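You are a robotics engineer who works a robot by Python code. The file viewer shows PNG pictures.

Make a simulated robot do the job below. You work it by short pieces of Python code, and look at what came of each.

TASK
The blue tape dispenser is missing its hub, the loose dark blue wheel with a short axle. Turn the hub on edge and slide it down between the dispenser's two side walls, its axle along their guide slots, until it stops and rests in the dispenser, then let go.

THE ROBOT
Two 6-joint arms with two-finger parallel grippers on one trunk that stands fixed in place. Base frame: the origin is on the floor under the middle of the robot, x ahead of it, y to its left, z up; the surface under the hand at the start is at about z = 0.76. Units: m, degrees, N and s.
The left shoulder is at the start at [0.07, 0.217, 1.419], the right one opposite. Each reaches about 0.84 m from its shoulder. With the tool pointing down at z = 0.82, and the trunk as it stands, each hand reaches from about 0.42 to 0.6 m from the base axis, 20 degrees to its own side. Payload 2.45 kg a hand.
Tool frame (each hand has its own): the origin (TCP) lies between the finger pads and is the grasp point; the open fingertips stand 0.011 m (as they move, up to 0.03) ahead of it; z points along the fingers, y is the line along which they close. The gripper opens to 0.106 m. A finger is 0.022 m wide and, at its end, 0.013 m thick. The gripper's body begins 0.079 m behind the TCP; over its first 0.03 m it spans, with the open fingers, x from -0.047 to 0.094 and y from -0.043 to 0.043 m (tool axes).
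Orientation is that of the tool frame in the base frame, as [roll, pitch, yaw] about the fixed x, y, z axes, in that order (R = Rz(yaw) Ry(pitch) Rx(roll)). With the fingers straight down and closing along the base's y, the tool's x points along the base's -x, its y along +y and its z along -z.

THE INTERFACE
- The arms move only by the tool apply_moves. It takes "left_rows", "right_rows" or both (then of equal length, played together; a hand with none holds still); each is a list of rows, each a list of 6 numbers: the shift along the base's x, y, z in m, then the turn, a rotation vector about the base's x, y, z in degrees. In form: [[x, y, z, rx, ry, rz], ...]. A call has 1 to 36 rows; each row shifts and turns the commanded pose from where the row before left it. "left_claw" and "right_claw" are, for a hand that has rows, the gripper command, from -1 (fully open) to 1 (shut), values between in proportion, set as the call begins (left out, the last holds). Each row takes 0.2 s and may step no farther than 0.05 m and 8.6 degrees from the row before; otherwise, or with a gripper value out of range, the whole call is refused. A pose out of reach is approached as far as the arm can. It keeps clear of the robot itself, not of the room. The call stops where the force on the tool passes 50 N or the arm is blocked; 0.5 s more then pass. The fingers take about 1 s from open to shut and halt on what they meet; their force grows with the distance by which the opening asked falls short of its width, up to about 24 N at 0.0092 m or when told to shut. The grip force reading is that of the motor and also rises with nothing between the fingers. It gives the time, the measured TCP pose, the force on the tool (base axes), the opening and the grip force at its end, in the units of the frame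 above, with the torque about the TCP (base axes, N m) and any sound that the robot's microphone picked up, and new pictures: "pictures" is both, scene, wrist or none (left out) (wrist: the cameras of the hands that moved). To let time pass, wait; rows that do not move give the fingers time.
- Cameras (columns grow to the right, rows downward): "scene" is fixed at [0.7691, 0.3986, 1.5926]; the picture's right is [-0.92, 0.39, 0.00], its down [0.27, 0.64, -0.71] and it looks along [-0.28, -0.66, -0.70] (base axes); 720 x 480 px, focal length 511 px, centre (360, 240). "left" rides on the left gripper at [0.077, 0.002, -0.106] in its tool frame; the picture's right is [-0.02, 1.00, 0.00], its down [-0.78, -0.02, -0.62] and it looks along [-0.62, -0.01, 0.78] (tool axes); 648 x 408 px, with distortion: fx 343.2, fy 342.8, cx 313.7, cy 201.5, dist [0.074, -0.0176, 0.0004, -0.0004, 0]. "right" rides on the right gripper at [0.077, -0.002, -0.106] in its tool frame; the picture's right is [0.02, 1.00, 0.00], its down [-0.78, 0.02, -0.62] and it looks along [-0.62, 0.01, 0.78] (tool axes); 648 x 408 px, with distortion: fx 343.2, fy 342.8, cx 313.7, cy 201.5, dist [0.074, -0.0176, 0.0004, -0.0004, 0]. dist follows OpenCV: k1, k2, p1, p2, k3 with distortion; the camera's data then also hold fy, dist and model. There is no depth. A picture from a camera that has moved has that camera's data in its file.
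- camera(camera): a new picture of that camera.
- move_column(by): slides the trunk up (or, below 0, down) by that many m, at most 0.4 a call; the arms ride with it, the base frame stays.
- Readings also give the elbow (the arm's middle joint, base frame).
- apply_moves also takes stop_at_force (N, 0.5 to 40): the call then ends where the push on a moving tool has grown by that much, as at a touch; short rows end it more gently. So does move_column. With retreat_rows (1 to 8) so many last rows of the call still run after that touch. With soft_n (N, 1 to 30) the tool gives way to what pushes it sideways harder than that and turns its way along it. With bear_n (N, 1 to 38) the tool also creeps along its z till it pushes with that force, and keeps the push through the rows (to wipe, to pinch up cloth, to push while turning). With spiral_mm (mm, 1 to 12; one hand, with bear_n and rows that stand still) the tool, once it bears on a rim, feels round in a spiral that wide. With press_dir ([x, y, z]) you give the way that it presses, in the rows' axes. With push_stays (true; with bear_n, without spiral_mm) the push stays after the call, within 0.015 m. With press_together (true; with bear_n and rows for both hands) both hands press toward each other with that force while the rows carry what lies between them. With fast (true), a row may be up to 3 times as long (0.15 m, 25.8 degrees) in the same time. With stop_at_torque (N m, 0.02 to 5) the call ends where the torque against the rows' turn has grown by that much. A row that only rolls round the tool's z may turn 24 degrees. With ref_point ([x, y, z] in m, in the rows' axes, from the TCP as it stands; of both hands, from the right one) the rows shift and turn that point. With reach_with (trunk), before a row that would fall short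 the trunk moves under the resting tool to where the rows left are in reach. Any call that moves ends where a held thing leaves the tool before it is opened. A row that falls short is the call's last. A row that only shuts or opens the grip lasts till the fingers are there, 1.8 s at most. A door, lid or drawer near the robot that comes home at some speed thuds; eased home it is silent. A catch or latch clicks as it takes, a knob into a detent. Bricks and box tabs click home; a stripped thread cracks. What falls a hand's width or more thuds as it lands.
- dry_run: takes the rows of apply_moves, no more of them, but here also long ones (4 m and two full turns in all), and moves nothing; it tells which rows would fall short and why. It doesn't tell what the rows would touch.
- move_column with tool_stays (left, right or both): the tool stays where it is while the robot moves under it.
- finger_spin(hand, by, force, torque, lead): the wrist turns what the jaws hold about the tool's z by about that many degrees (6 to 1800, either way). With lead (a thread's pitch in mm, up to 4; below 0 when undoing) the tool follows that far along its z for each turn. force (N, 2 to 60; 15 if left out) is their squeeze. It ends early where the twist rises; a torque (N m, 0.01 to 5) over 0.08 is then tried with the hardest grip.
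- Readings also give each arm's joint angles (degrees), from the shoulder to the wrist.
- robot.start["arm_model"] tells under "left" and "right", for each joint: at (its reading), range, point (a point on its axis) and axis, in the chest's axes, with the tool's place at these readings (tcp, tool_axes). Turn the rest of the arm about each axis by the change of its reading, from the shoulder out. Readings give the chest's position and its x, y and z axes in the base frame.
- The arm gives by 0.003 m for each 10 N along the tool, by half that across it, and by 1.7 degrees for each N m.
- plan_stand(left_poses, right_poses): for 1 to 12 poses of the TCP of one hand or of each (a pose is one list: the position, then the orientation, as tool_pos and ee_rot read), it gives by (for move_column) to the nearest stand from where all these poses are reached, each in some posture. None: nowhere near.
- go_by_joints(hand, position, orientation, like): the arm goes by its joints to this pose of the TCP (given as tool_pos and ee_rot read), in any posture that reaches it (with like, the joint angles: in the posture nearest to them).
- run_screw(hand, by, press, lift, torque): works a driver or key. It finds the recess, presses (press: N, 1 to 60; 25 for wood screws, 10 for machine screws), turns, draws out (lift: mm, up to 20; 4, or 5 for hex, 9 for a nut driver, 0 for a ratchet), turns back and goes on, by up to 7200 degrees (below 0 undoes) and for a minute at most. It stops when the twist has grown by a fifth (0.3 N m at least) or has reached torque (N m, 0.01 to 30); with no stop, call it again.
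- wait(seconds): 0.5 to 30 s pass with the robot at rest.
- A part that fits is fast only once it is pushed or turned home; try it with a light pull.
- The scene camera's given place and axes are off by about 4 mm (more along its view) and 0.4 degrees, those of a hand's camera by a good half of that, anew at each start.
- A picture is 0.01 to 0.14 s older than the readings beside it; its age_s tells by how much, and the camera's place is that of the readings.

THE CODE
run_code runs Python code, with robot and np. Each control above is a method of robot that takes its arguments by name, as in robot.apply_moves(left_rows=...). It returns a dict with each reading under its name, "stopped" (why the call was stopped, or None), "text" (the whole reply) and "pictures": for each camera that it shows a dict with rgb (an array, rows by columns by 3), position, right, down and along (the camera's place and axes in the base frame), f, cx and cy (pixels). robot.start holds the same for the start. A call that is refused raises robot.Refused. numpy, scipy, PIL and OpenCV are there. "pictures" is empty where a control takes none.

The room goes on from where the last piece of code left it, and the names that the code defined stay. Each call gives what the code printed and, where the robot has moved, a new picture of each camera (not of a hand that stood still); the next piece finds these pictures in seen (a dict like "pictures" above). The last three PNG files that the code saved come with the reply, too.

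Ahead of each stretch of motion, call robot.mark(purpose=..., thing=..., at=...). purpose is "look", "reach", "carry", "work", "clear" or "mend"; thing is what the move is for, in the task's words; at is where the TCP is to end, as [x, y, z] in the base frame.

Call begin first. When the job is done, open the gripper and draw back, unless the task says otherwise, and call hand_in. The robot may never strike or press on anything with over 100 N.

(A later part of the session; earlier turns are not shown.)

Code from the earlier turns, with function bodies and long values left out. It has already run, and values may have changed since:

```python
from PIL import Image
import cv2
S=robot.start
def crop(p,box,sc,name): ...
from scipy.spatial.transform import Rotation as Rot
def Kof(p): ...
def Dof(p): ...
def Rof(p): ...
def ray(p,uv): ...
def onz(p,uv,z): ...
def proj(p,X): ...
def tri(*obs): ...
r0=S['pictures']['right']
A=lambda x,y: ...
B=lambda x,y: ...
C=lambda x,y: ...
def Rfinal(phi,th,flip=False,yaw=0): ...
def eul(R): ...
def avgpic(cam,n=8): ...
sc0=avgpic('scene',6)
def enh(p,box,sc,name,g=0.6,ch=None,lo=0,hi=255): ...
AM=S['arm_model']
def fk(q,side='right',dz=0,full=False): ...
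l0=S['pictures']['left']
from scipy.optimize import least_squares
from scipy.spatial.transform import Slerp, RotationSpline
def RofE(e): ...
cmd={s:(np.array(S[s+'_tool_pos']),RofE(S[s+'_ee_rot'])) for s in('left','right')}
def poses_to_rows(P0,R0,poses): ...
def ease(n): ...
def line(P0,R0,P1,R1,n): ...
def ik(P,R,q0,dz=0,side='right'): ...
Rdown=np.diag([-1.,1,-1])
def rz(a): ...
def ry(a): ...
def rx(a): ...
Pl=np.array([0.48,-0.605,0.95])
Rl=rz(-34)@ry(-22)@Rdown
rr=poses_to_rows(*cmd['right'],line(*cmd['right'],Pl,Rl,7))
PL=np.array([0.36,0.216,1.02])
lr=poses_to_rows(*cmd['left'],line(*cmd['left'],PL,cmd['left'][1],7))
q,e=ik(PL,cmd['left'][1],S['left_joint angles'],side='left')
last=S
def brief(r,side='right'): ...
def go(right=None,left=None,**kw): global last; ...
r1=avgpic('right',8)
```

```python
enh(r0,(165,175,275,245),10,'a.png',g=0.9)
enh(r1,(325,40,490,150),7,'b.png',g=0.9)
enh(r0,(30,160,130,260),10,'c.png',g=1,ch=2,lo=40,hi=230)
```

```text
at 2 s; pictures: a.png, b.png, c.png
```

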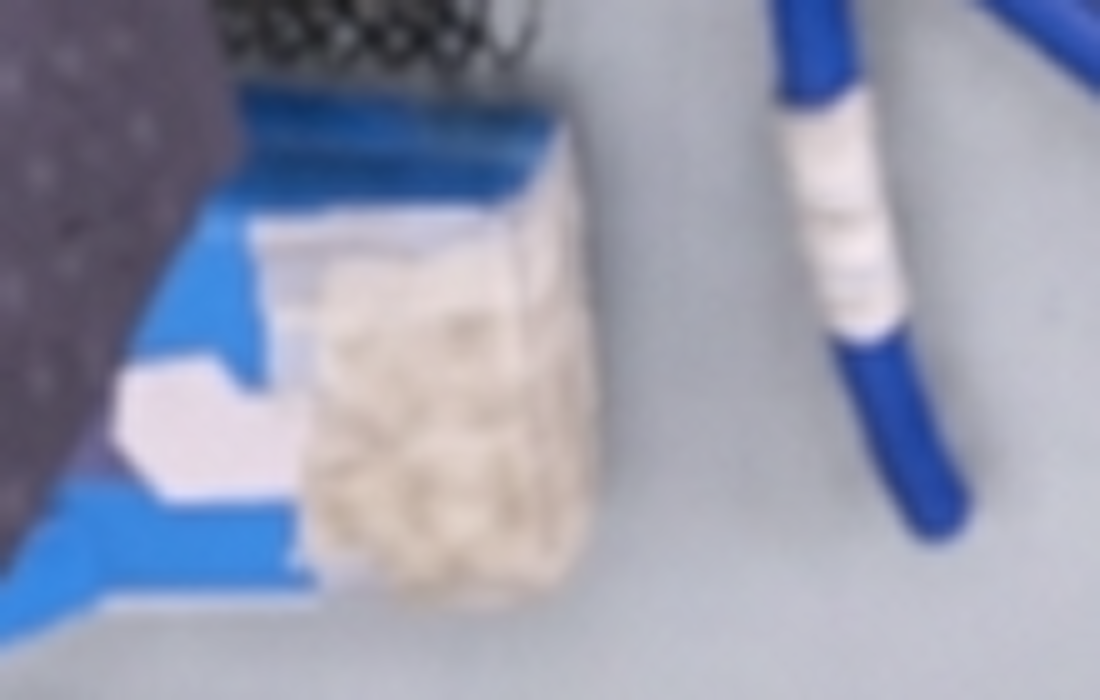

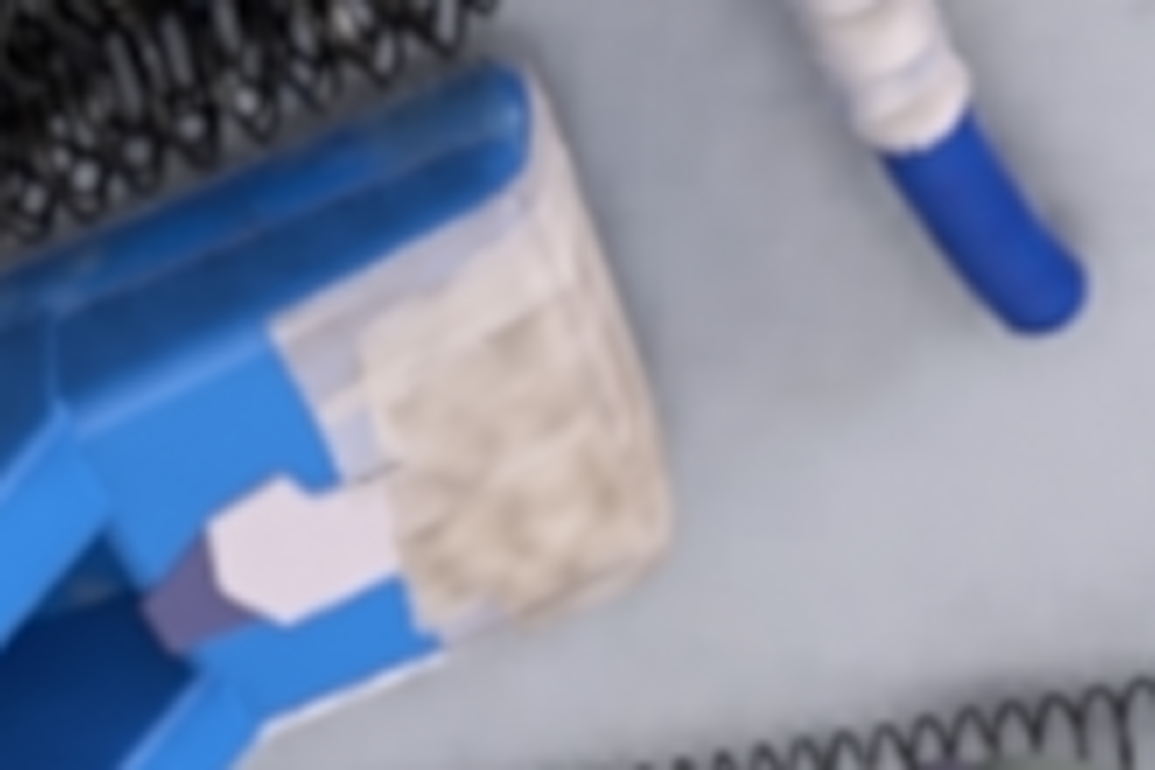

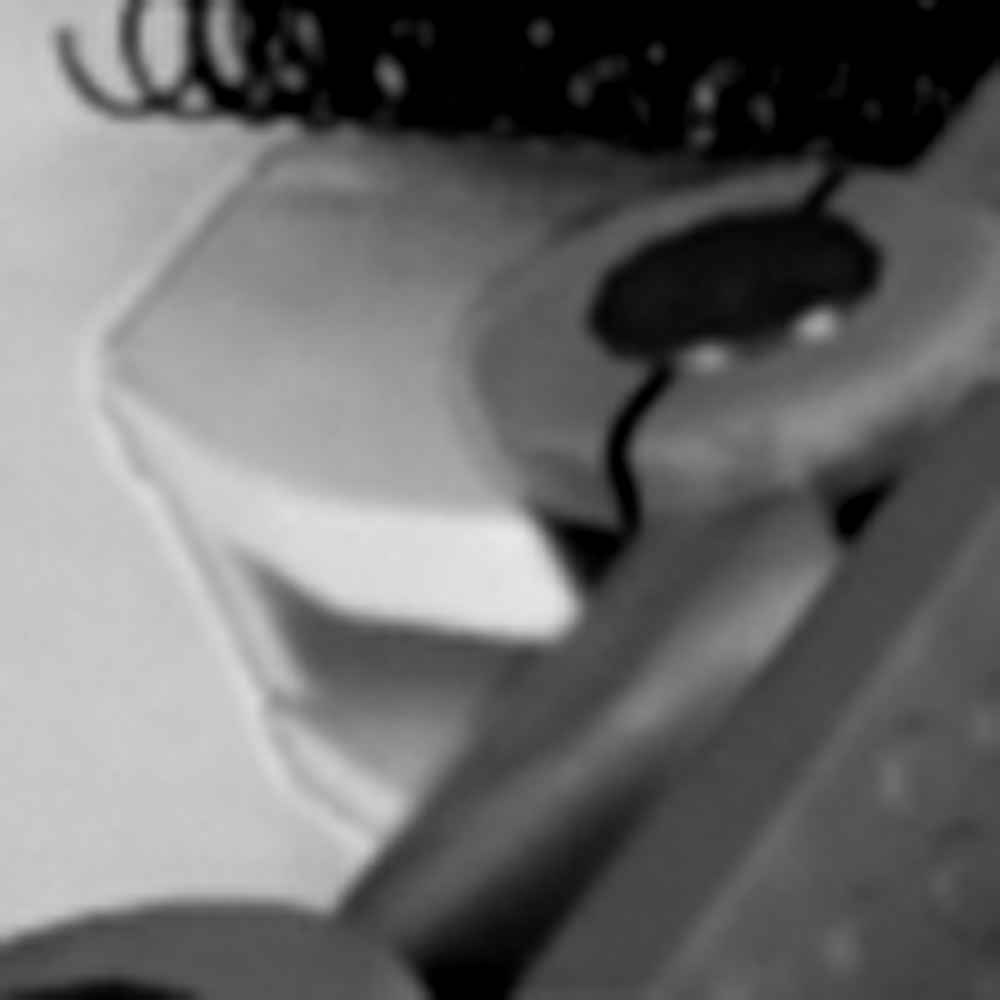

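```python
def Z(x0,y0,s): return lambda x,y:(x0+x/s-.5,y0+y/s-.5)
D1=Z(205,95,7);E0=Z(165,175,10);E1=Z(325,40,7);F0=Z(30,160,10);HS=Z(300,192,16);HR=Z(268,78,10)
def adj(p,d):
    q=dict(p);R=Rof(p);u,_,vt=np.linalg.svd(R);R=u@vt
    q['position']=np.array(p['position'])+R.T@d[:3]
    R2=Rot.from_rotvec(d[3:]).as_matrix().T@R
    q['right'],q['down'],q['along']=R2;return q
par0=dict(x=.608,y=-.725,yaw=0,zt=.835,g=.016,W=.033,s=.007,zb=.823,lk=.025,zk=.83,le=.07,ze=.797,lb=.05,zbk=.81,lk2=.028,zk2=.83)
def dp(m,a,l,z): return np.array([m['x'],m['y'],0])+rz(m['yaw'])@np.array([a,l,z])
def mobs(m):
    g,W,s,zt=m['g'],m['W'],m['s'],m['zt'];o=[]
    for a,u,v in zip((-W,-g,g,W),[(382,468),(462,540),(594,653),(660,712)],[(494,432),(562,504),(698,628),(755,680)]):
        o+=[('r1',dp(m,a,-s,zt),D1(*u)),('r1',dp(m,a,s,zt),D1(*v))]
    o+=[('r1',dp(m,-W,-s,m['zb']),D1(390,385)),('r1',dp(m,-W,s,m['zb']),D1(494,345)),('r1',dp(m,g,-s,m['zb']),D1(598,578)),('r1',dp(m,g,s,m['zb']),D1(694,546))]
    for a,u,v in zip((-W,-g,g,W),[(622,355),(690,430),(812,562),(862,622)],[(900,25),(955,135),(1040,285),(1100,345)]):
        o+=[('r1',dp(m,a,m['lk'],m['zk']),D1(*u))]
        if a!=-W:o+=[('r1',dp(m,a,m['le'],m['ze']),D1(*v))]
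    for a,u,v,w in zip((W,g,-g,-W),[(178,290),(278,278),(462,240),(550,228)],[(168,252),(264,238),(444,203),(540,187)],[(280,655),(365,638),(548,606),(645,595)]):
        o+=[('sc',dp(m,a,s,zt),C(*u)),('sc',dp(m,a,-s,zt),C(*v)),('sc',dp(m,a,m['le'],m['ze']),C(*w))]
    o+=[('r0',dp(m,-W,-s,zt),F0(528,514)),('r0',dp(m,W,m['le'],m['ze']),E0(100,595)),
        ('r0',dp(m,-W,-m['lb'],m['zbk']),F0(97,368)),('r1',dp(m,-W,-m['lb'],m['zbk']),D1(50,440)),
        ('r0',dp(m,-g,-m['lk2'],m['zk2']),F0(335,610)),('r1',dp(m,-g,-m['lk2'],m['zk2']),D1(278,578))]
    return o
free=[
 {'r0':E0(245,226),'r1':E1(268,324),'sc':C(678,688)},
 {'r0':E0(218,352),'r1':E1(285,473),'sc':C(548,688)},
 {'r0':E0(168,505),'r1':E1(288,627),'sc':C(394,688)},
 {'r0':E0(935,505),'r1':E1(1036,284),'sc':A(243,597)},
 {'r0':HR(450,643),'sc':HS(414,236)},
 {'r0':HR(448,562),'sc':HS(422,310)},
 {'r0':B(857,452),'r1':(566,10),'sc':A(361,687)},
]
pics={'r0':r0,'r1':r1,'sc':sc0}
def solve(extra=None):
    keys=list(par0);X0=[tri(*[(pics[k],v) for k,v in f.items()])[0] for f in free]
    def un(x):
        return dict(zip(keys,x[12:12+len(keys)])),{k:adj(p,x[:6] if k.startswith('sc') else x[6:12]) for k,p in pics.items()},x[12+len(keys):].reshape(-1,3)
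    def f(x):
        m,cs,X=un(x);r=[x[:3]/np.array([.003,.003,.006]),x[3:6]/np.radians(.3),x[6:9]/.0016,x[9:12]/np.radians(.18)]
        for k,P,uv in mobs(m)+(extra(m) if extra else []): r.append((proj(cs[k],P)[0]-uv)/.5)
        for P,fo in zip(X,free):
            for k,uv in fo.items(): r.append((proj(cs[k],P)[0]-uv)/.5)
        return np.concatenate(r)
    x0=np.r_[np.zeros(12),list(par0.values()),np.ravel(X0)]
    s=least_squares(f,x0,x_scale='jac',loss='soft_l1');m,cs,X=un(s.x)
    sd=np.sqrt(np.diag(np.linalg.inv(s.jac.T@s.jac)))
    print('rms',np.sqrt(np.mean(s.fun**2)),'max',np.abs(s.fun).max());print(s.x[:3]*1e3,np.degrees(s.x[3:6]),s.x[6:9]*1e3,np.degrees(s.x[9:12]))
    print({k:(round(v,4),round(d,4)) for (k,v),d in zip(m.items(),sd[12:])});print(X.round(4))
    return m,cs,s.x[:6],s.x[6:12]
np.set_printoptions(suppress=True,precision=4,legacy='1.25')
M,CS,dS,dR=solve()
def onplane(p,uv,P0,n):
    o,d=ray(p,uv);return o+d*((P0-o)@n)/(d@n)
av=rz(M['yaw'])[:,0]
print('floor',onplane(CS['r1'],D1(925,220),dp(M,M['g'],0,0),av))
enh(r0,(268,78,358,173),10,'a.png',g=0.6,ch=2,lo=30,hi=220)
enh(sc0,(300,192,355,242),16,'b.png',g=0.6,ch=2,lo=30,hi=220)
```

```text
rms 0.9409896596307109 max 5.055234426127043
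[ 0.9569  1.109  -2.1859] [-0.088   0.1936 -0.1102] [-1.1486 -0.1328 -1.0567] [ 0.0679 -0.1221  0.0961]
{'x': (0.605, 0.002), 'y': (-0.7195, 0.0027), 'yaw': (-4.1037, 0.3787), 'zt': (0.8341, 0.0023), 'g': (0.0168, 0.0003), 'W': (0.0343, 0.0004), 's': (0.0084, 0.0002), 'zb': (0.8203, 0.0024), 'lk': (0.0274, 0.0005), 'zk': (0.829, 0.0023), 'le': (0.0657, 0.0007), 'ze': (0.7939, 0.0026), 'lb': (0.0701, 0.0011), 'zbk': (0.8085, 0.0032), 'lk2': (0.0392, 0.0009), 'zk2': (0.8307, 0.0024)}
[[ 0.5779 -0.6232  0.7919]
 [ 0.5995 -0.6313  0.7927]
 [ 0.6255 -0.643   0.7932]
 [ 0.6527 -0.5468  0.7613]
 [ 0.4861 -0.4679  0.8099]
 [ 0.4847 -0.4683  0.7942]
 [ 0.623  -0.4772  0.7609]]
floor [ 0.6251 -0.6745  0.7744]
at 2 s; pictures: a.png, b.png
```

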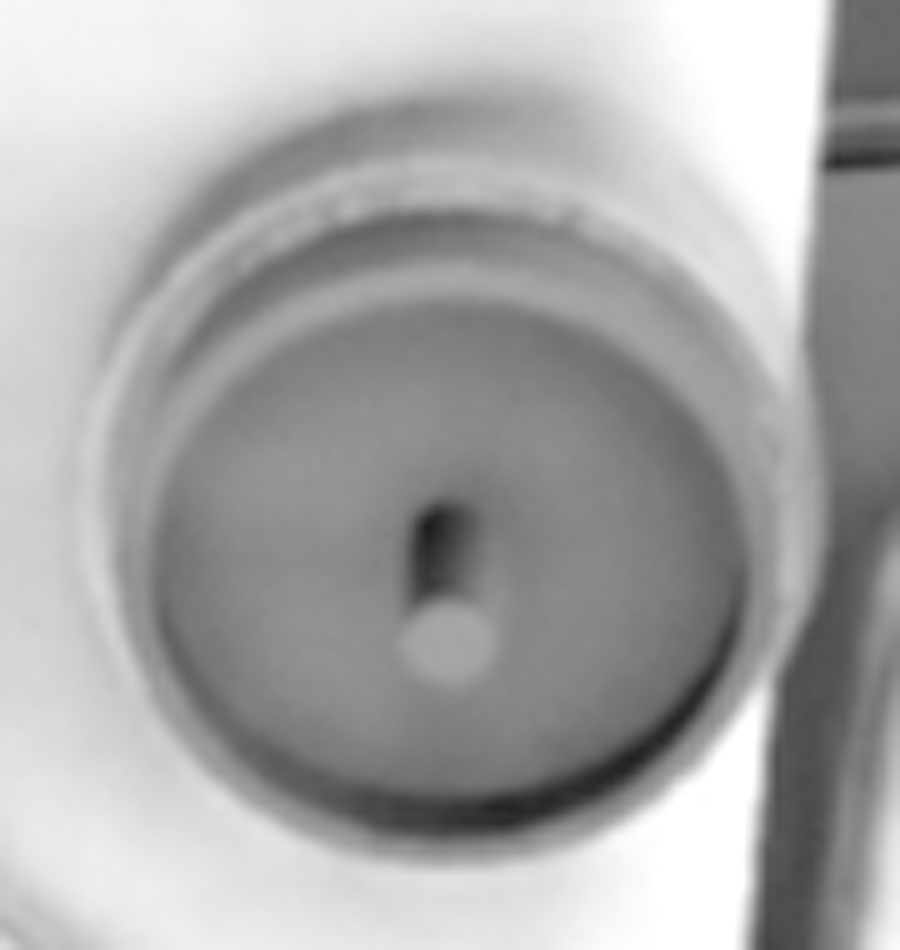

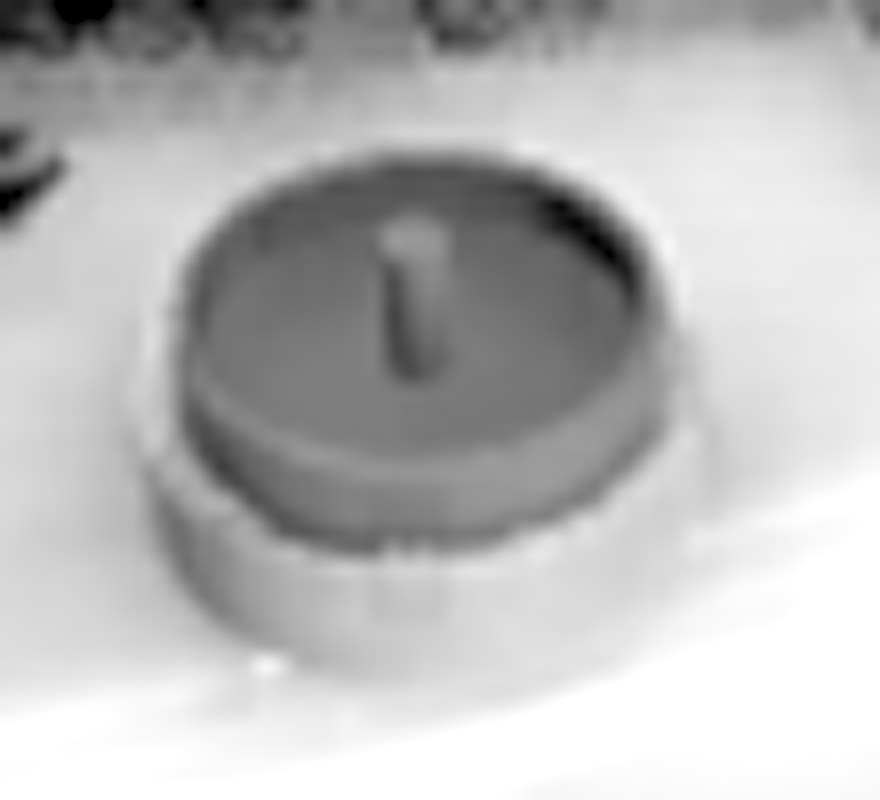

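```python
def totool(p,r,side='right'):
    P=np.array(r[side+'_tool_pos']);R=RofE(r[side+'_ee_rot']);q=dict(p)
    q['position']=R.T@(p['position']-P)
    for k in('right','down','along'):q[k]=R.T@p[k]
    return q
rt=totool(r1,last);print(rt['position'],rt['right'],rt['down'],rt['along'])
def ortho(p,O,U,V,ur,vr,ppm,name=None,g=0.7,grid=0.01):
    us=np.arange(ur[0],ur[1],1/ppm);vs=np.arange(vr[0],vr[1],1/ppm)
    X=np.array(O)+us[None,:,None]*np.array(U)+vs[:,None,None]*np.array(V)
    uv=proj(p,X.reshape(-1,3)).reshape(len(vs),len(us),2).astype(np.float32)
    a=cv2.remap(np.asarray(p['rgb'],np.float32),uv[...,0],uv[...,1],cv2.INTER_CUBIC)
    a=(np.clip(a/255,0,1)**g*255).astype(np.uint8).copy()
    for u in np.arange(np.ceil(ur[0]/grid)*grid,ur[1],grid):
        x=int(round((u-ur[0])*ppm));cv2.line(a,(x,0),(x,a.shape[0]),(255,255,0),1);cv2.putText(a,'%d'%round(u*1000),(x+2,14),0,.5,(255,0,0),1)
    for v in np.arange(np.ceil(vr[0]/grid)*grid,vr[1],grid):
        y=int(round((v-vr[0])*ppm));cv2.line(a,(0,y),(a.shape[1],y),(255,255,0),1);cv2.putText(a,'%d'%round(v*1000),(2,y-2),0,.5,(255,0,0),1)
    if name:Image.fromarray(a).save(name)
    return a
a=ortho(rt,[0.011,0,0],[0,1,0],[0,0,1],(-.09,-.02),(-.085,.025),8000)
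b=ortho(rt,[0.011,0,0],[0,1,0],[0,0,1],(.02,.09),(-.085,.025),8000)
Image.fromarray(np.hstack([a,b])).save('a.png')
Image.fromarray(np.hstack([enh(r1,(60,130,200,325),5,None,g=.7),enh(r1,(430,130,570,325),5,None,g=.7)])).save('b.png')
sc1=avgpic('scene',3)
enh(sc1,(280,55,375,150),10,'c.png',g=.7)
```

```text
[ 0.0758 -0.0011 -0.1046] [ 0.0216  0.9998 -0.0005] [-0.7841  0.0167 -0.6204] [-0.6203  0.0138  0.7842]
noise 0.5372834959618839
at 2 s; pictures: a.png, b.png, c.png
```

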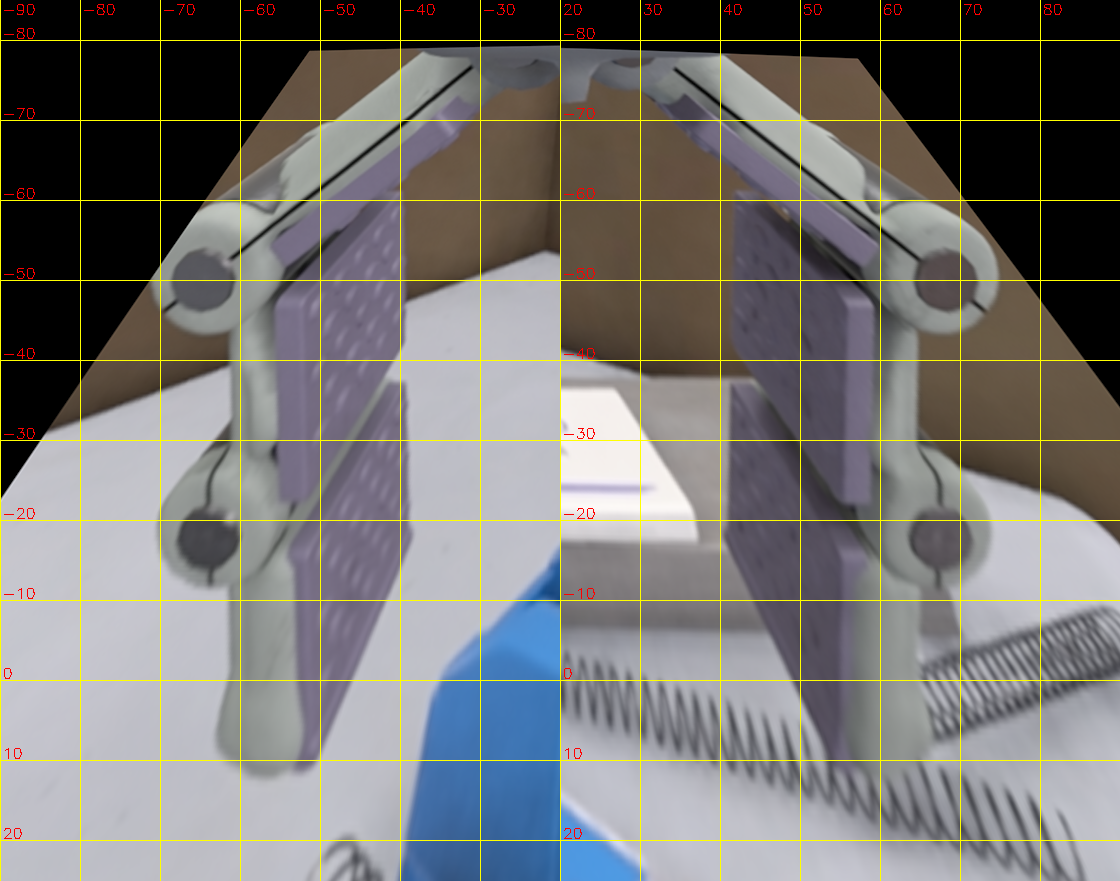

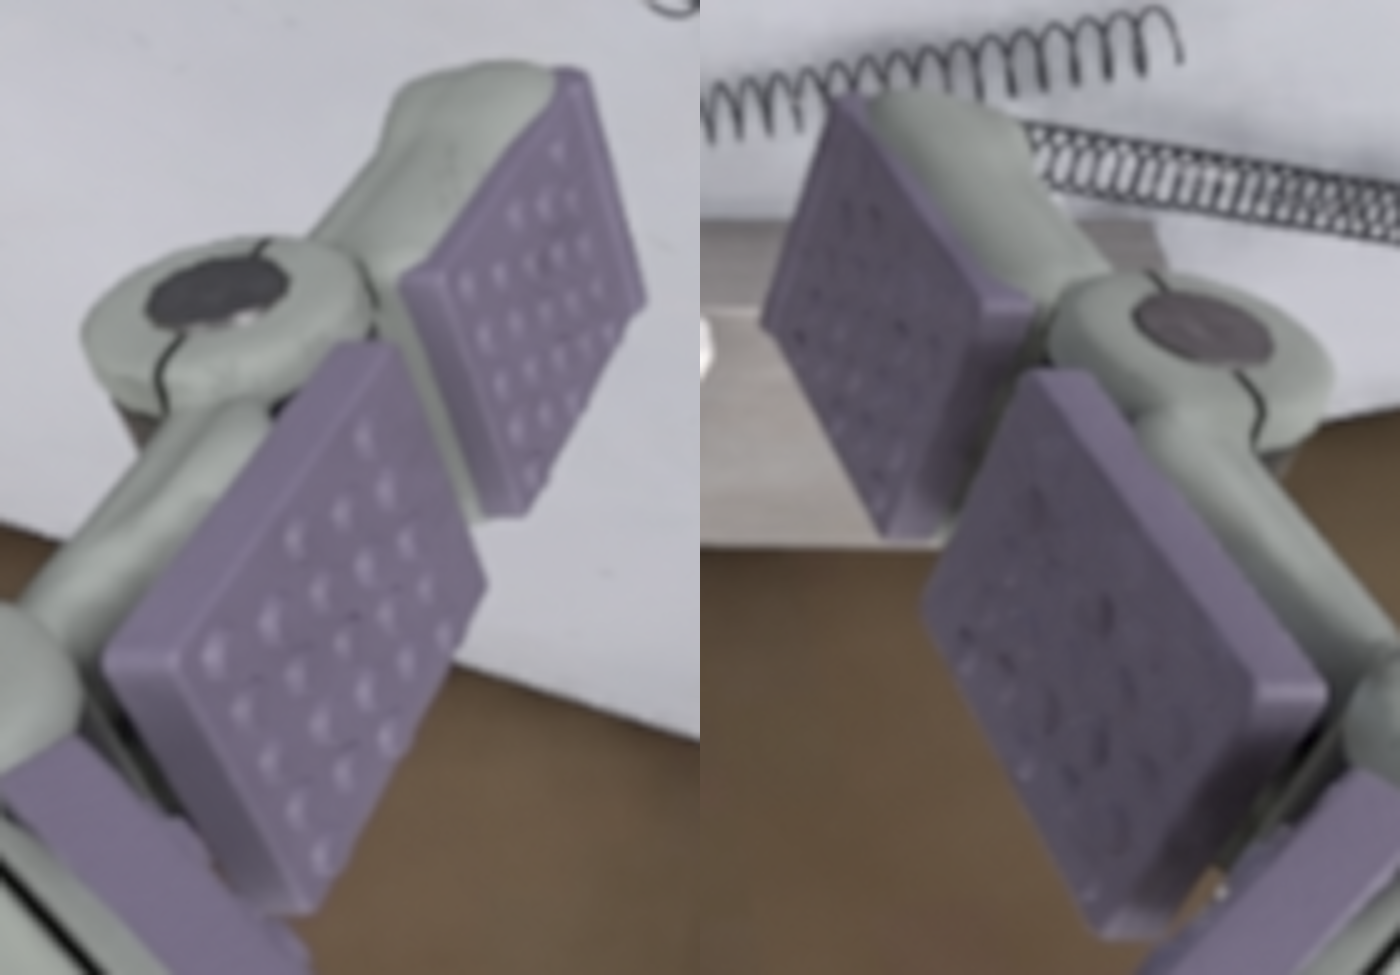

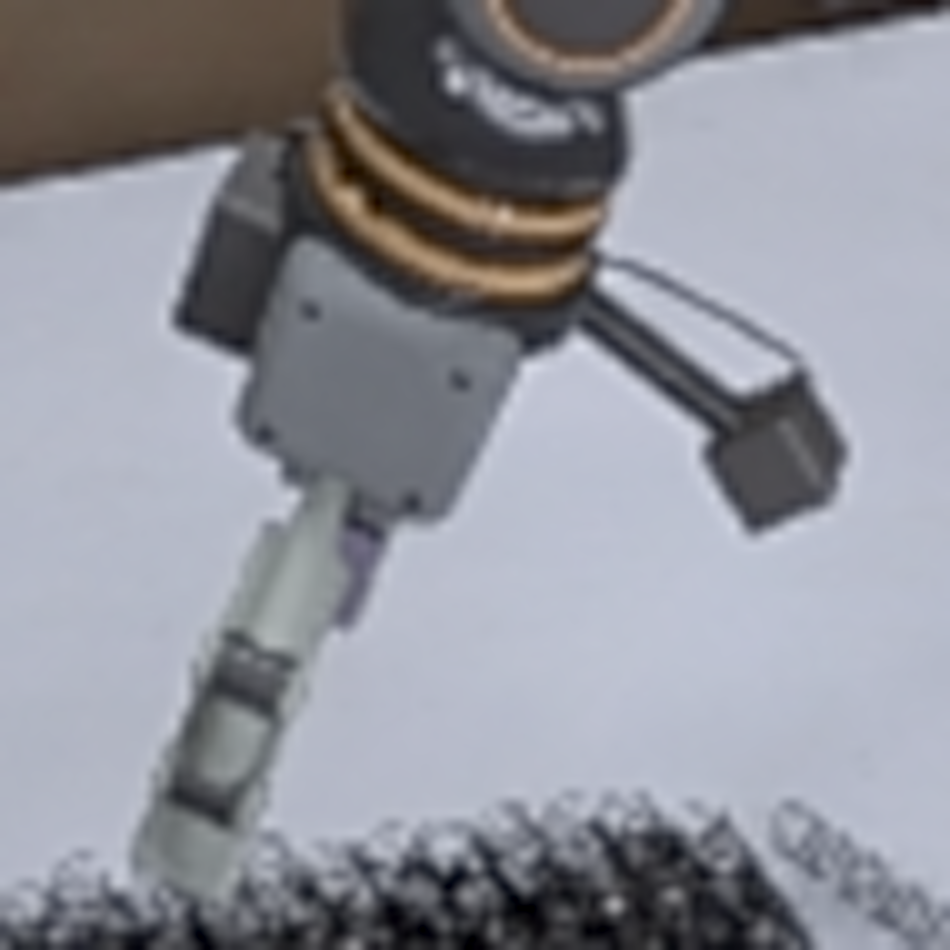

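```python
from scipy.ndimage import map_coordinates
def circ(c,r,n=(0,0,1),N=200):
    n=np.array(n,float);n/=np.linalg.norm(n);e1=np.cross(n,[0,1,0.01]);e1/=np.linalg.norm(e1);e2=np.cross(n,e1)
    t=np.linspace(0,2*np.pi,N);return np.array(c)+r*(np.cos(t)[:,None]*e1+np.sin(t)[:,None]*e2)
def cres(p,uv,c,r,n):
    X=onplane(p,uv,np.array(c),np.array(n));d=X-c;Y=c+d/np.linalg.norm(d)*r
    return (np.linalg.norm(d)-r)
obs={'top':[('r0',HR(*q)) for q in[(448,262),(115,570),(783,570),(450,870),(215,782),(690,778),(230,350)]]+[('sc',HS(*q)) for q in[(420,148),(170,315),(670,305),(425,474),(240,205),(600,195)]],
 'in':[('r0',HR(*q)) for q in[(448,300),(153,575),(748,575),(450,836)]],
 'web':[('r0',HR(450,797)),('r0',HR(640,730)),('sc',HS(590,252))],
 'bot':[('r0',HR(*q)) for q in[(448,208),(280,255),(620,255)]]+[('sc',HS(*q)) for q in[(440,556),(290,535),(580,512)]],
 'rollb':[('r0',HR(448,78)),('sc',HS(450,695)),('sc',HS(220,620))],
 'rollt':[('r0',HR(448,153)),('r0',HR(76,500)),('r0',HR(828,510))]}
def hres(x):
    c=x[:3];n=np.array([x[3],x[4],1]);n/=np.linalg.norm(n);R,Ri,dw,db,da,Rr,hr=x[5:];r=[]
    for key,(cc,rr) in {'top':(c,R),'in':(c,Ri),'web':(c-dw*n,Ri),'bot':(c-db*n,R),'rollt':(c-db*n,Rr),'rollb':(c-(db+hr)*n,Rr)}.items():
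        for k,uv in obs[key]: r.append(cres(CS[k],uv,cc,rr,n)/(0.0004 if k=='r0' else .001))
    r+=list((proj(CS['r0'],c+da*n)[0]-HR(450,643))/.4)+list((proj(CS['sc'],c+da*n)[0]-HS(414,236))/.4)
    r+=list((proj(CS['r0'],c-dw*n)[0]-HR(448,535))/.8)+list((proj(CS['sc'],c-dw*n)[0]-HS(422,362))/.5)+[x[3]/.02,x[4]/.02]
    return np.array(r)
s=least_squares(hres,[.485,-.468,.795,0,0,.036,.032,.009,.015,.016,.042,.022],x_scale=.01);print(s.x,np.std(s.fun));H0=s.x
print('axle r',np.linalg.norm(onz(CS['r0'],HR(400,643),.81)-onz(CS['r0'],HR(500,643),.81))/2)
print('notebooks base',[onz(CS['sc'],q,.76).round(3) for q in[(393,124),(415,153),(446,145),(477,136)]],'top',[onz(CS['sc'],(419,109),z).round(3) for z in(.86,.87,.88,.89)])
print('green',[onz(CS['sc'],q,.76).round(3) for q in[(503,162),(559,152)]],[onz(CS['sc'],(505,144),z).round(3) for z in(.80,.81,.82)])
print('spirals base',[onz(CS['sc'],q,.76).round(3) for q in[(281,198),(381,184)]],'far top',[[onz(CS['sc'],q,z).round(3) for q in[(274,143),(352,135)]] for z in(.79,.80,.81)],[onz(CS['r0'],(25,100),z).round(3) for z in(.77,.79,.80,.81)])
print('stool',[onz(CS['sc'],(447,257),z).round(3) for z in(.4,.45,.5,.55)],onz(CS['sc'],(428,393),0))
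Rf=Rfinal(70,7.5,True,M['yaw']);Af=np.array([M['x'],M['y'],0.826]);Pf=Af-0.03*Rf[:,2]+0.006*Rf[:,0]
print(Pf,Rf)
rng=np.random.default_rng(0)
for dz in(-.25,-.3,-.35,-.4):
    sols=[]
    for i in range(14):
        q0=[40,50,0,40,rng.uniform(-160,160),rng.uniform(-100,50),rng.uniform(-170,170)]
        q,e=ik(Pf,Rf,q0,dz)
        if e<1 and not any(np.abs(q-u).max()<2 for u in sols):sols.append(q);print(dz,q.round(),fk(q,dz=dz,full=True)[2][[3,5]].round(3).tolist())
```

```text
[ 0.4865 -0.4678  0.7961  0.0031  0.0075  0.0368  0.0329  0.0097  0.0152
  0.0134  0.0428  0.0219] 0.8859896338023228
axle r 0.00539506485152235
notebooks base [array([ 0.147, -0.801,  0.76 ]), array([ 0.156, -0.641,  0.76 ]), array([ 0.055, -0.642,  0.76 ]), array([-0.052, -0.647,  0.76 ])] top [array([ 0.122, -0.699,  0.86 ]), array([ 0.131, -0.684,  0.87 ]), array([ 0.14 , -0.669,  0.88 ]), array([ 0.149, -0.654,  0.89 ])]
green [array([-0.048, -0.509,  0.76 ]), array([-0.222, -0.488,  0.76 ])] [array([-0.062, -0.533,  0.8  ]), array([-0.052, -0.522,  0.81 ]), array([-0.041, -0.51 ,  0.82 ])]
spirals base [array([ 0.56 , -0.596,  0.76 ]), array([ 0.303, -0.55 ,  0.76 ])] far top [[array([ 0.517, -0.797,  0.79 ]), array([ 0.302, -0.75 ,  0.79 ])], [array([ 0.52 , -0.782,  0.8  ]), array([ 0.308, -0.736,  0.8  ])], [array([ 0.523, -0.767,  0.81 ]), array([ 0.314, -0.722,  0.81 ])]] [array([ 0.466, -0.778,  0.77 ]), array([ 0.458, -0.762,  0.79 ]), array([ 0.453, -0.753,  0.8  ]), array([ 0.449, -0.745,  0.81 ])]
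stool [array([ 0.063, -0.535,  0.4  ]), array([ 0.092, -0.496,  0.45 ]), array([ 0.122, -0.457,  0.5  ]), array([ 0.151, -0.418,  0.55 ])] [ 0.2072 -0.3149  0.    ]
[ 0.5791 -0.7156  0.8418] [[ 0.3499 -0.071   0.9341]
 [ 0.0979 -0.9889 -0.1118]
 [ 0.9317  0.1305 -0.3391]]
-0.25 [ 31.  52.   0.  23. 123. -40.  80.] [[0.191, -0.45, 1.026], [0.376, -0.691, 0.915]]
-0.25 [  31.   52.    0.   23.  -57.   40. -100.] [[0.191, -0.45, 1.026], [0.376, -0.691, 0.915]]
-0.3 [ 19.  58.   0.  42. -59.  34. -83.] [[0.149, -0.47, 0.98], [0.376, -0.691, 0.915]]
-0.3 [ 19.  58.   0.  42. 121. -34.  97.] [[0.149, -0.47, 0.98], [0.376, -0.691, 0.915]]
-0.35 [ 14.  65.   0.  51. 120. -32. 108.] [[0.129, -0.486, 0.953], [0.376, -0.691, 0.915]]
-0.35 [ -66.  115.    0.   52.   79.   38. -134.] [[0.195, -0.487, 1.092], [0.376, -0.69, 0.916]]
-0.35 [ 14.  65.   0.  51. -60.  32. -72.] [[0.129, -0.486, 0.953], [0.376, -0.691, 0.915]]
-0.4 [ -48.  109.    0.   56.   56.   29. -124.] [[0.16, -0.499, 1.059], [0.376, -0.691, 0.915]]
-0.4 [ 11.  71.   0.  56. -61.  31. -63.] [[0.117, -0.499, 0.931], [0.376, -0.691, 0.915]]
-0.4 [ 11.  71.   0.  56. 119. -31. 117.] [[0.117, -0.499, 0.931], [0.376, -0.691, 0.915]]
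-0.4 [ -48.  109.    0.   56. -124.  -29.   56.] [[0.16, -0.499, 1.059], [0.376, -0.691, 0.915]]
at 2 s; pictures: none, as the robot has not moved
```

```python
GL=Z(60,130,5);GR=lambda x,y:Z(430,130,5)(x-700,y)
padobs=[[GL(586,72),GL(648,302),GR(836,97),GR(762,325)],[GL(437,272),GL(524,517),GR(980,305),GR(888,537)],[GL(393,343),GL(489,585),GR(1030,372),GR(921,603)],[GL(180,657),GL(312,915),GR(1258,690),GR(1100,938)]]
pad0=np.array([.053,.011,.054,-.017,.054,-.022,.054,-.048,.011,.011])
def padres(d,y):
    c=adj(rt,d);r=[]
    for i,o in enumerate(padobs):
        yy,zz=y[2*i:2*i+2];w=y[8+i//2]
        r+=list(((proj(c,[[w,-yy,zz],[-w,-yy,zz],[w,yy,zz],[-w,yy,zz]])-np.array(o))/.7).ravel())
    return np.r_[r,(y[1]-.011)/.0006,(y[8]-.0107)/.0004,(y[0]-.053)/.0006]
s=least_squares(lambda x:np.r_[padres(x[:6],x[6:]),x[:3]/.0016,x[3:6]/np.radians(.18)],np.r_[np.zeros(6),pad0],x_scale=.001)
print(s.x[:3]*1e3,np.degrees(s.x[3:6]),s.x[6:],np.std(s.fun),adj(rt,s.x[:6])['position'])
PHI=70;TIP=0.025
def grasp_pose(top,psi,e=0.003,depth2=0.0135,tip=TIP):
    R=rz(psi)@ry(-(90-PHI))@Rdown;u=rz(psi)[:,0]
    C1=np.array(top)+e*u-[0,0,depth2-0.022*np.cos(np.radians(PHI))]
    return C1-tip*R[:,2]+0.011*R[:,0],R
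Pg,Rg=grasp_pose(H0[:3],-94);print(Pg,Rg)
print('carry turn',np.linalg.norm(Rot.from_matrix(Rf@Rg.T).as_rotvec(degrees=True)))
for dz in(0,-.1,-.2,-.27):
  for h in (0.13,0.05,0):
    q,e=ik(Pg+[0,0,h],Rg,[10,30,0,60,20,-60,60],dz);print(dz,h,q.round(),round(e,1),fk(q,dz=dz,full=True)[2][[3,5]].round(3).tolist())
PL=np.array([0.40,0.216,1.04]);RL=ry(-8)@cmd['left'][1]
q,e=ik(PL,RL,S['left_joint angles'],side='left');print(q.round(),e)
```

```text
[-1.7289  0.0875 -0.3331] [ 0.008  -0.0018  0.0264] [ 0.0529  0.011   0.054  -0.0149  0.0541 -0.0217  0.0544 -0.0469  0.0107
  0.0104] 0.5999055569909781 [ 0.0759 -0.0029 -0.1049]
[ 0.4876 -0.4519  0.8098] [[ 0.0655  0.9976 -0.0239]
 [ 0.9374 -0.0698 -0.3412]
 [-0.342   0.     -0.9397]]
carry turn 115.82568311305732
0 0.13 [ 16.  23.   0.  74.   2. -91.  88.] 0.0 [[0.173, -0.333, 1.163], [0.493, -0.378, 1.144]]
0 0.05 [ 19.  19.   0.  56.  -2. -76.  88.] 0.0 [[0.191, -0.312, 1.162], [0.493, -0.378, 1.064]]
0 0 [ 26.  16.   0.  37.  -6. -63.  89.] 0.0 [[0.223, -0.3, 1.176], [0.493, -0.378, 1.014]]
-0.1 0.13 [  18.   29.    0.   89.    8. -106.   87.] 0.0 [[0.176, -0.36, 1.078], [0.493, -0.378, 1.144]]
-0.1 0.05 [ 16.  24.   0.  78.   3. -94.  88.] 0.0 [[0.171, -0.338, 1.065], [0.493, -0.378, 1.064]]
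-0.1 0 [ 17.  21.   0.  69.   0. -86.  88.] 0.0 [[0.177, -0.325, 1.061], [0.493, -0.378, 1.014]]
-0.2 0.13 [  21.   38.    0.   99.   19. -115.   90.] 15.7 [[0.18, -0.4, 1.009], [0.476, -0.385, 1.139]]
-0.2 0.05 [  19.   30.    0.   91.    9. -109.   87.] 0.0 [[0.18, -0.365, 0.983], [0.493, -0.378, 1.064]]
-0.2 0 [  16.   27.    0.   85.    6. -102.   87.] 0.0 [[0.173, -0.352, 0.972], [0.493, -0.378, 1.014]]
-0.27 0.13 [  21.   51.    0.  106.   37. -115.   98.] 35.2 [[0.165, -0.448, 0.985], [0.446, -0.399, 1.137]]
-0.27 0.05 [  21.   36.    0.   98.   17. -115.   89.] 12.1 [[0.182, -0.392, 0.934], [0.48, -0.383, 1.06]]
-0.27 0 [  20.   31.    0.   92.   10. -112.   87.] 0.0 [[0.184, -0.369, 0.918], [0.493, -0.378, 1.014]]
[  -4.   -0.    0.  124.   -1. -112.   -0.] 6.847194566065343e-12
at 2 s; pictures: none, as the robot has not moved
```

```python
PSI=-60
Pg,Rg=grasp_pose(H0[:3],PSI)
ok=True
for dz in(0,-.27):
  for h in (0.06,0.035,0):
    q,e=ik(Pg+[0,0,h],Rg,[10,30,0,60,20,-60,60],dz);print(dz,h,q.round(),round(e,1),fk(q,dz=dz,full=True)[2][[3,5]].round(3).tolist());ok&=e<1
Ppre=Pg+[0,0,0.035]
rp=line(*cmd['right'],Ppre,Rg,7);lp=line(*cmd['left'],PL,RL,7)
t=robot.dry_run(right_rows=poses_to_rows(*cmd['right'],rp),left_rows=poses_to_rows(*cmd['left'],lp))['text'];print(t)
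if ok and 'fall short' not in t:
    robot.mark(purpose='reach',thing='hub',at=Pg.tolist())
    go(right=rp,left=lp,right_claw=-0.76)
    r2=avgpic('right',8);rd2=last;l1=avgpic('left',2);sc2=avgpic('scene',2)
```

```text
0 0.06 [  7.  24.   0.  72.   7. -69.  57.] 0.0 [[0.131, -0.338, 1.152], [0.441, -0.39, 1.074]]
0 0.035 [  9.  22.   0.  66.   6. -65.  57.] 0.0 [[0.14, -0.33, 1.15], [0.441, -0.39, 1.049]]
0 0 [ 12.  20.   0.  56.   3. -57.  56.] 0.0 [[0.157, -0.319, 1.151], [0.441, -0.39, 1.014]]
-0.27 0.06 [  13.   48.    0.  107.   33. -107.   67.] 0.0 [[0.142, -0.439, 0.961], [0.441, -0.39, 1.074]]
-0.27 0.035 [  10.   46.    0.  106.   30. -104.   66.] 0.0 [[0.136, -0.432, 0.952], [0.441, -0.39, 1.049]]
-0.27 0 [   8.   43.    0.  103.   26. -100.   65.] 0.0 [[0.128, -0.421, 0.937], [0.441, -0.39, 1.014]]
every row is in reach
clock: 5.0
left_tool_pos: [0.3977, 0.2162, 1.0406]
left_ee_rot: [179.9, 8.1, 180.0]
left_force: [-0.2, -0.7, 0.0]
left_wrist_torque: [0.02, 0.0, 0.02]
left_opening: 0.1061
left_finger_force: 0.1
left_joint angles: [-5.3, -0.2, 0.0, 125.6, -0.3, -112.2, -0.2]
left_elbow: [0.0695, 0.2166, 1.1217]
right_tool_pos: [0.4768, -0.4529, 0.8471]
right_ee_rot: [-179.8, 20.2, 120.3]
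right_force: [-0.9, 0.4, 0.0]
right_wrist_torque: [-0.01, -0.03, -0.01]
right_opening: 0.0927
right_finger_force: 0.2
right_joint angles: [7.4, 22.6, 0.0, 68.1, 5.6, -65.3, 56.9]
right_elbow: [0.1347, -0.3328, 1.1518]
left joints allow a turn about the tool's z of: [170.0, -170.0]
right joints allow a turn about the tool's z of: [110.0, -230.0]
trunk travel left (down, up): [-0.891, 0.049]
chest position: [0.0031, -0.0001, 1.4183]
chest axes: [[1.0, 0.0, -0.002], [0.0, 1.0, 0.0007], [0.002, -0.0007, 1.0]]
noise 5.075414153351715
noise 4.8776237089486
noise 0.39940055941358027
at 5 s; pictures: scene, right, left
```

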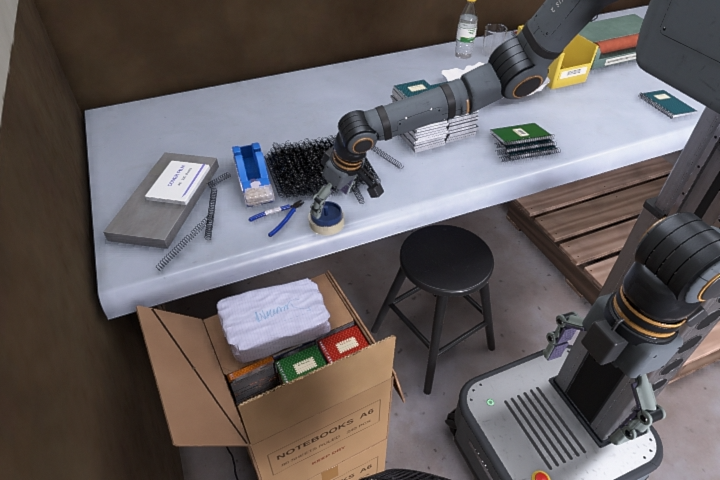

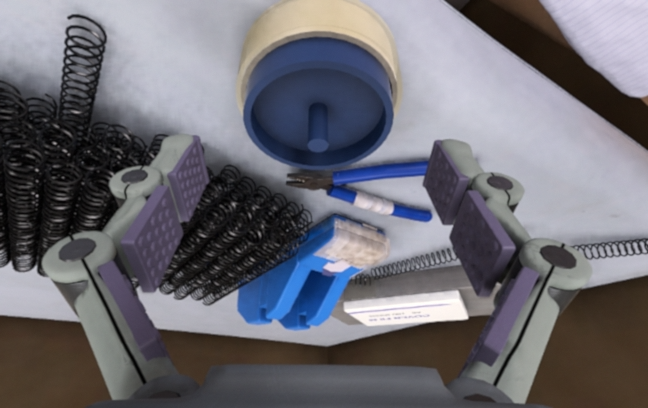

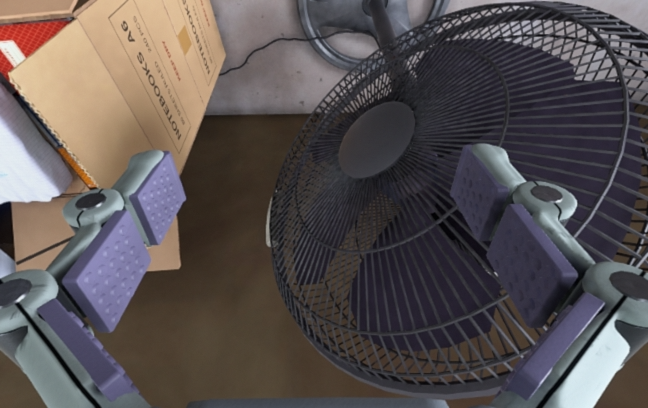

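```python
print('cap',tri((l0,(352,61)),(l1,(348,174))),tri((l0,(395,22)),(l1,(377,139))))
enh(r2,(225,0,415,180),6,'a.png',g=0.55,lo=10)
enh(r2,(228,165,440,340),6,'b.png',g=0.8)
for z in(.6,.7,.8,.85):print(z,[onz(l1,q,z).round(3) for q in[(530,2),(430,25),(340,85),(275,200),(450,398)]])
```

```text
cap (array([0.5275, 0.2453, 0.891 ]), [array([ 4.3, -0.1]), array([-3.1, -0.1])]) (array([0.5111, 0.2768, 0.8588]), [array([2., 0.]), array([-1.5, -0.1])])
0.6 [array([0.481, 0.516, 0.6  ]), array([0.504, 0.387, 0.6  ]), array([0.592, 0.26 , 0.6  ]), array([0.865, 0.123, 0.6  ]), array([2.433, 0.911, 0.6  ])]
0.7 [array([0.448, 0.461, 0.7  ]), array([0.467, 0.355, 0.7  ]), array([0.538, 0.252, 0.7  ]), array([0.761, 0.141, 0.7  ]), array([2.037, 0.782, 0.7  ])]
0.8 [array([0.416, 0.405, 0.8  ]), array([0.43 , 0.324, 0.8  ]), array([0.485, 0.244, 0.8  ]), array([0.657, 0.158, 0.8  ]), array([1.64 , 0.653, 0.8  ])]
0.85 [array([0.399, 0.377, 0.85 ]), array([0.412, 0.308, 0.85 ]), array([0.458, 0.241, 0.85 ]), array([0.604, 0.167, 0.85 ]), array([1.442, 0.588, 0.85 ])]
at 5 s; pictures: a.png, b.png
```

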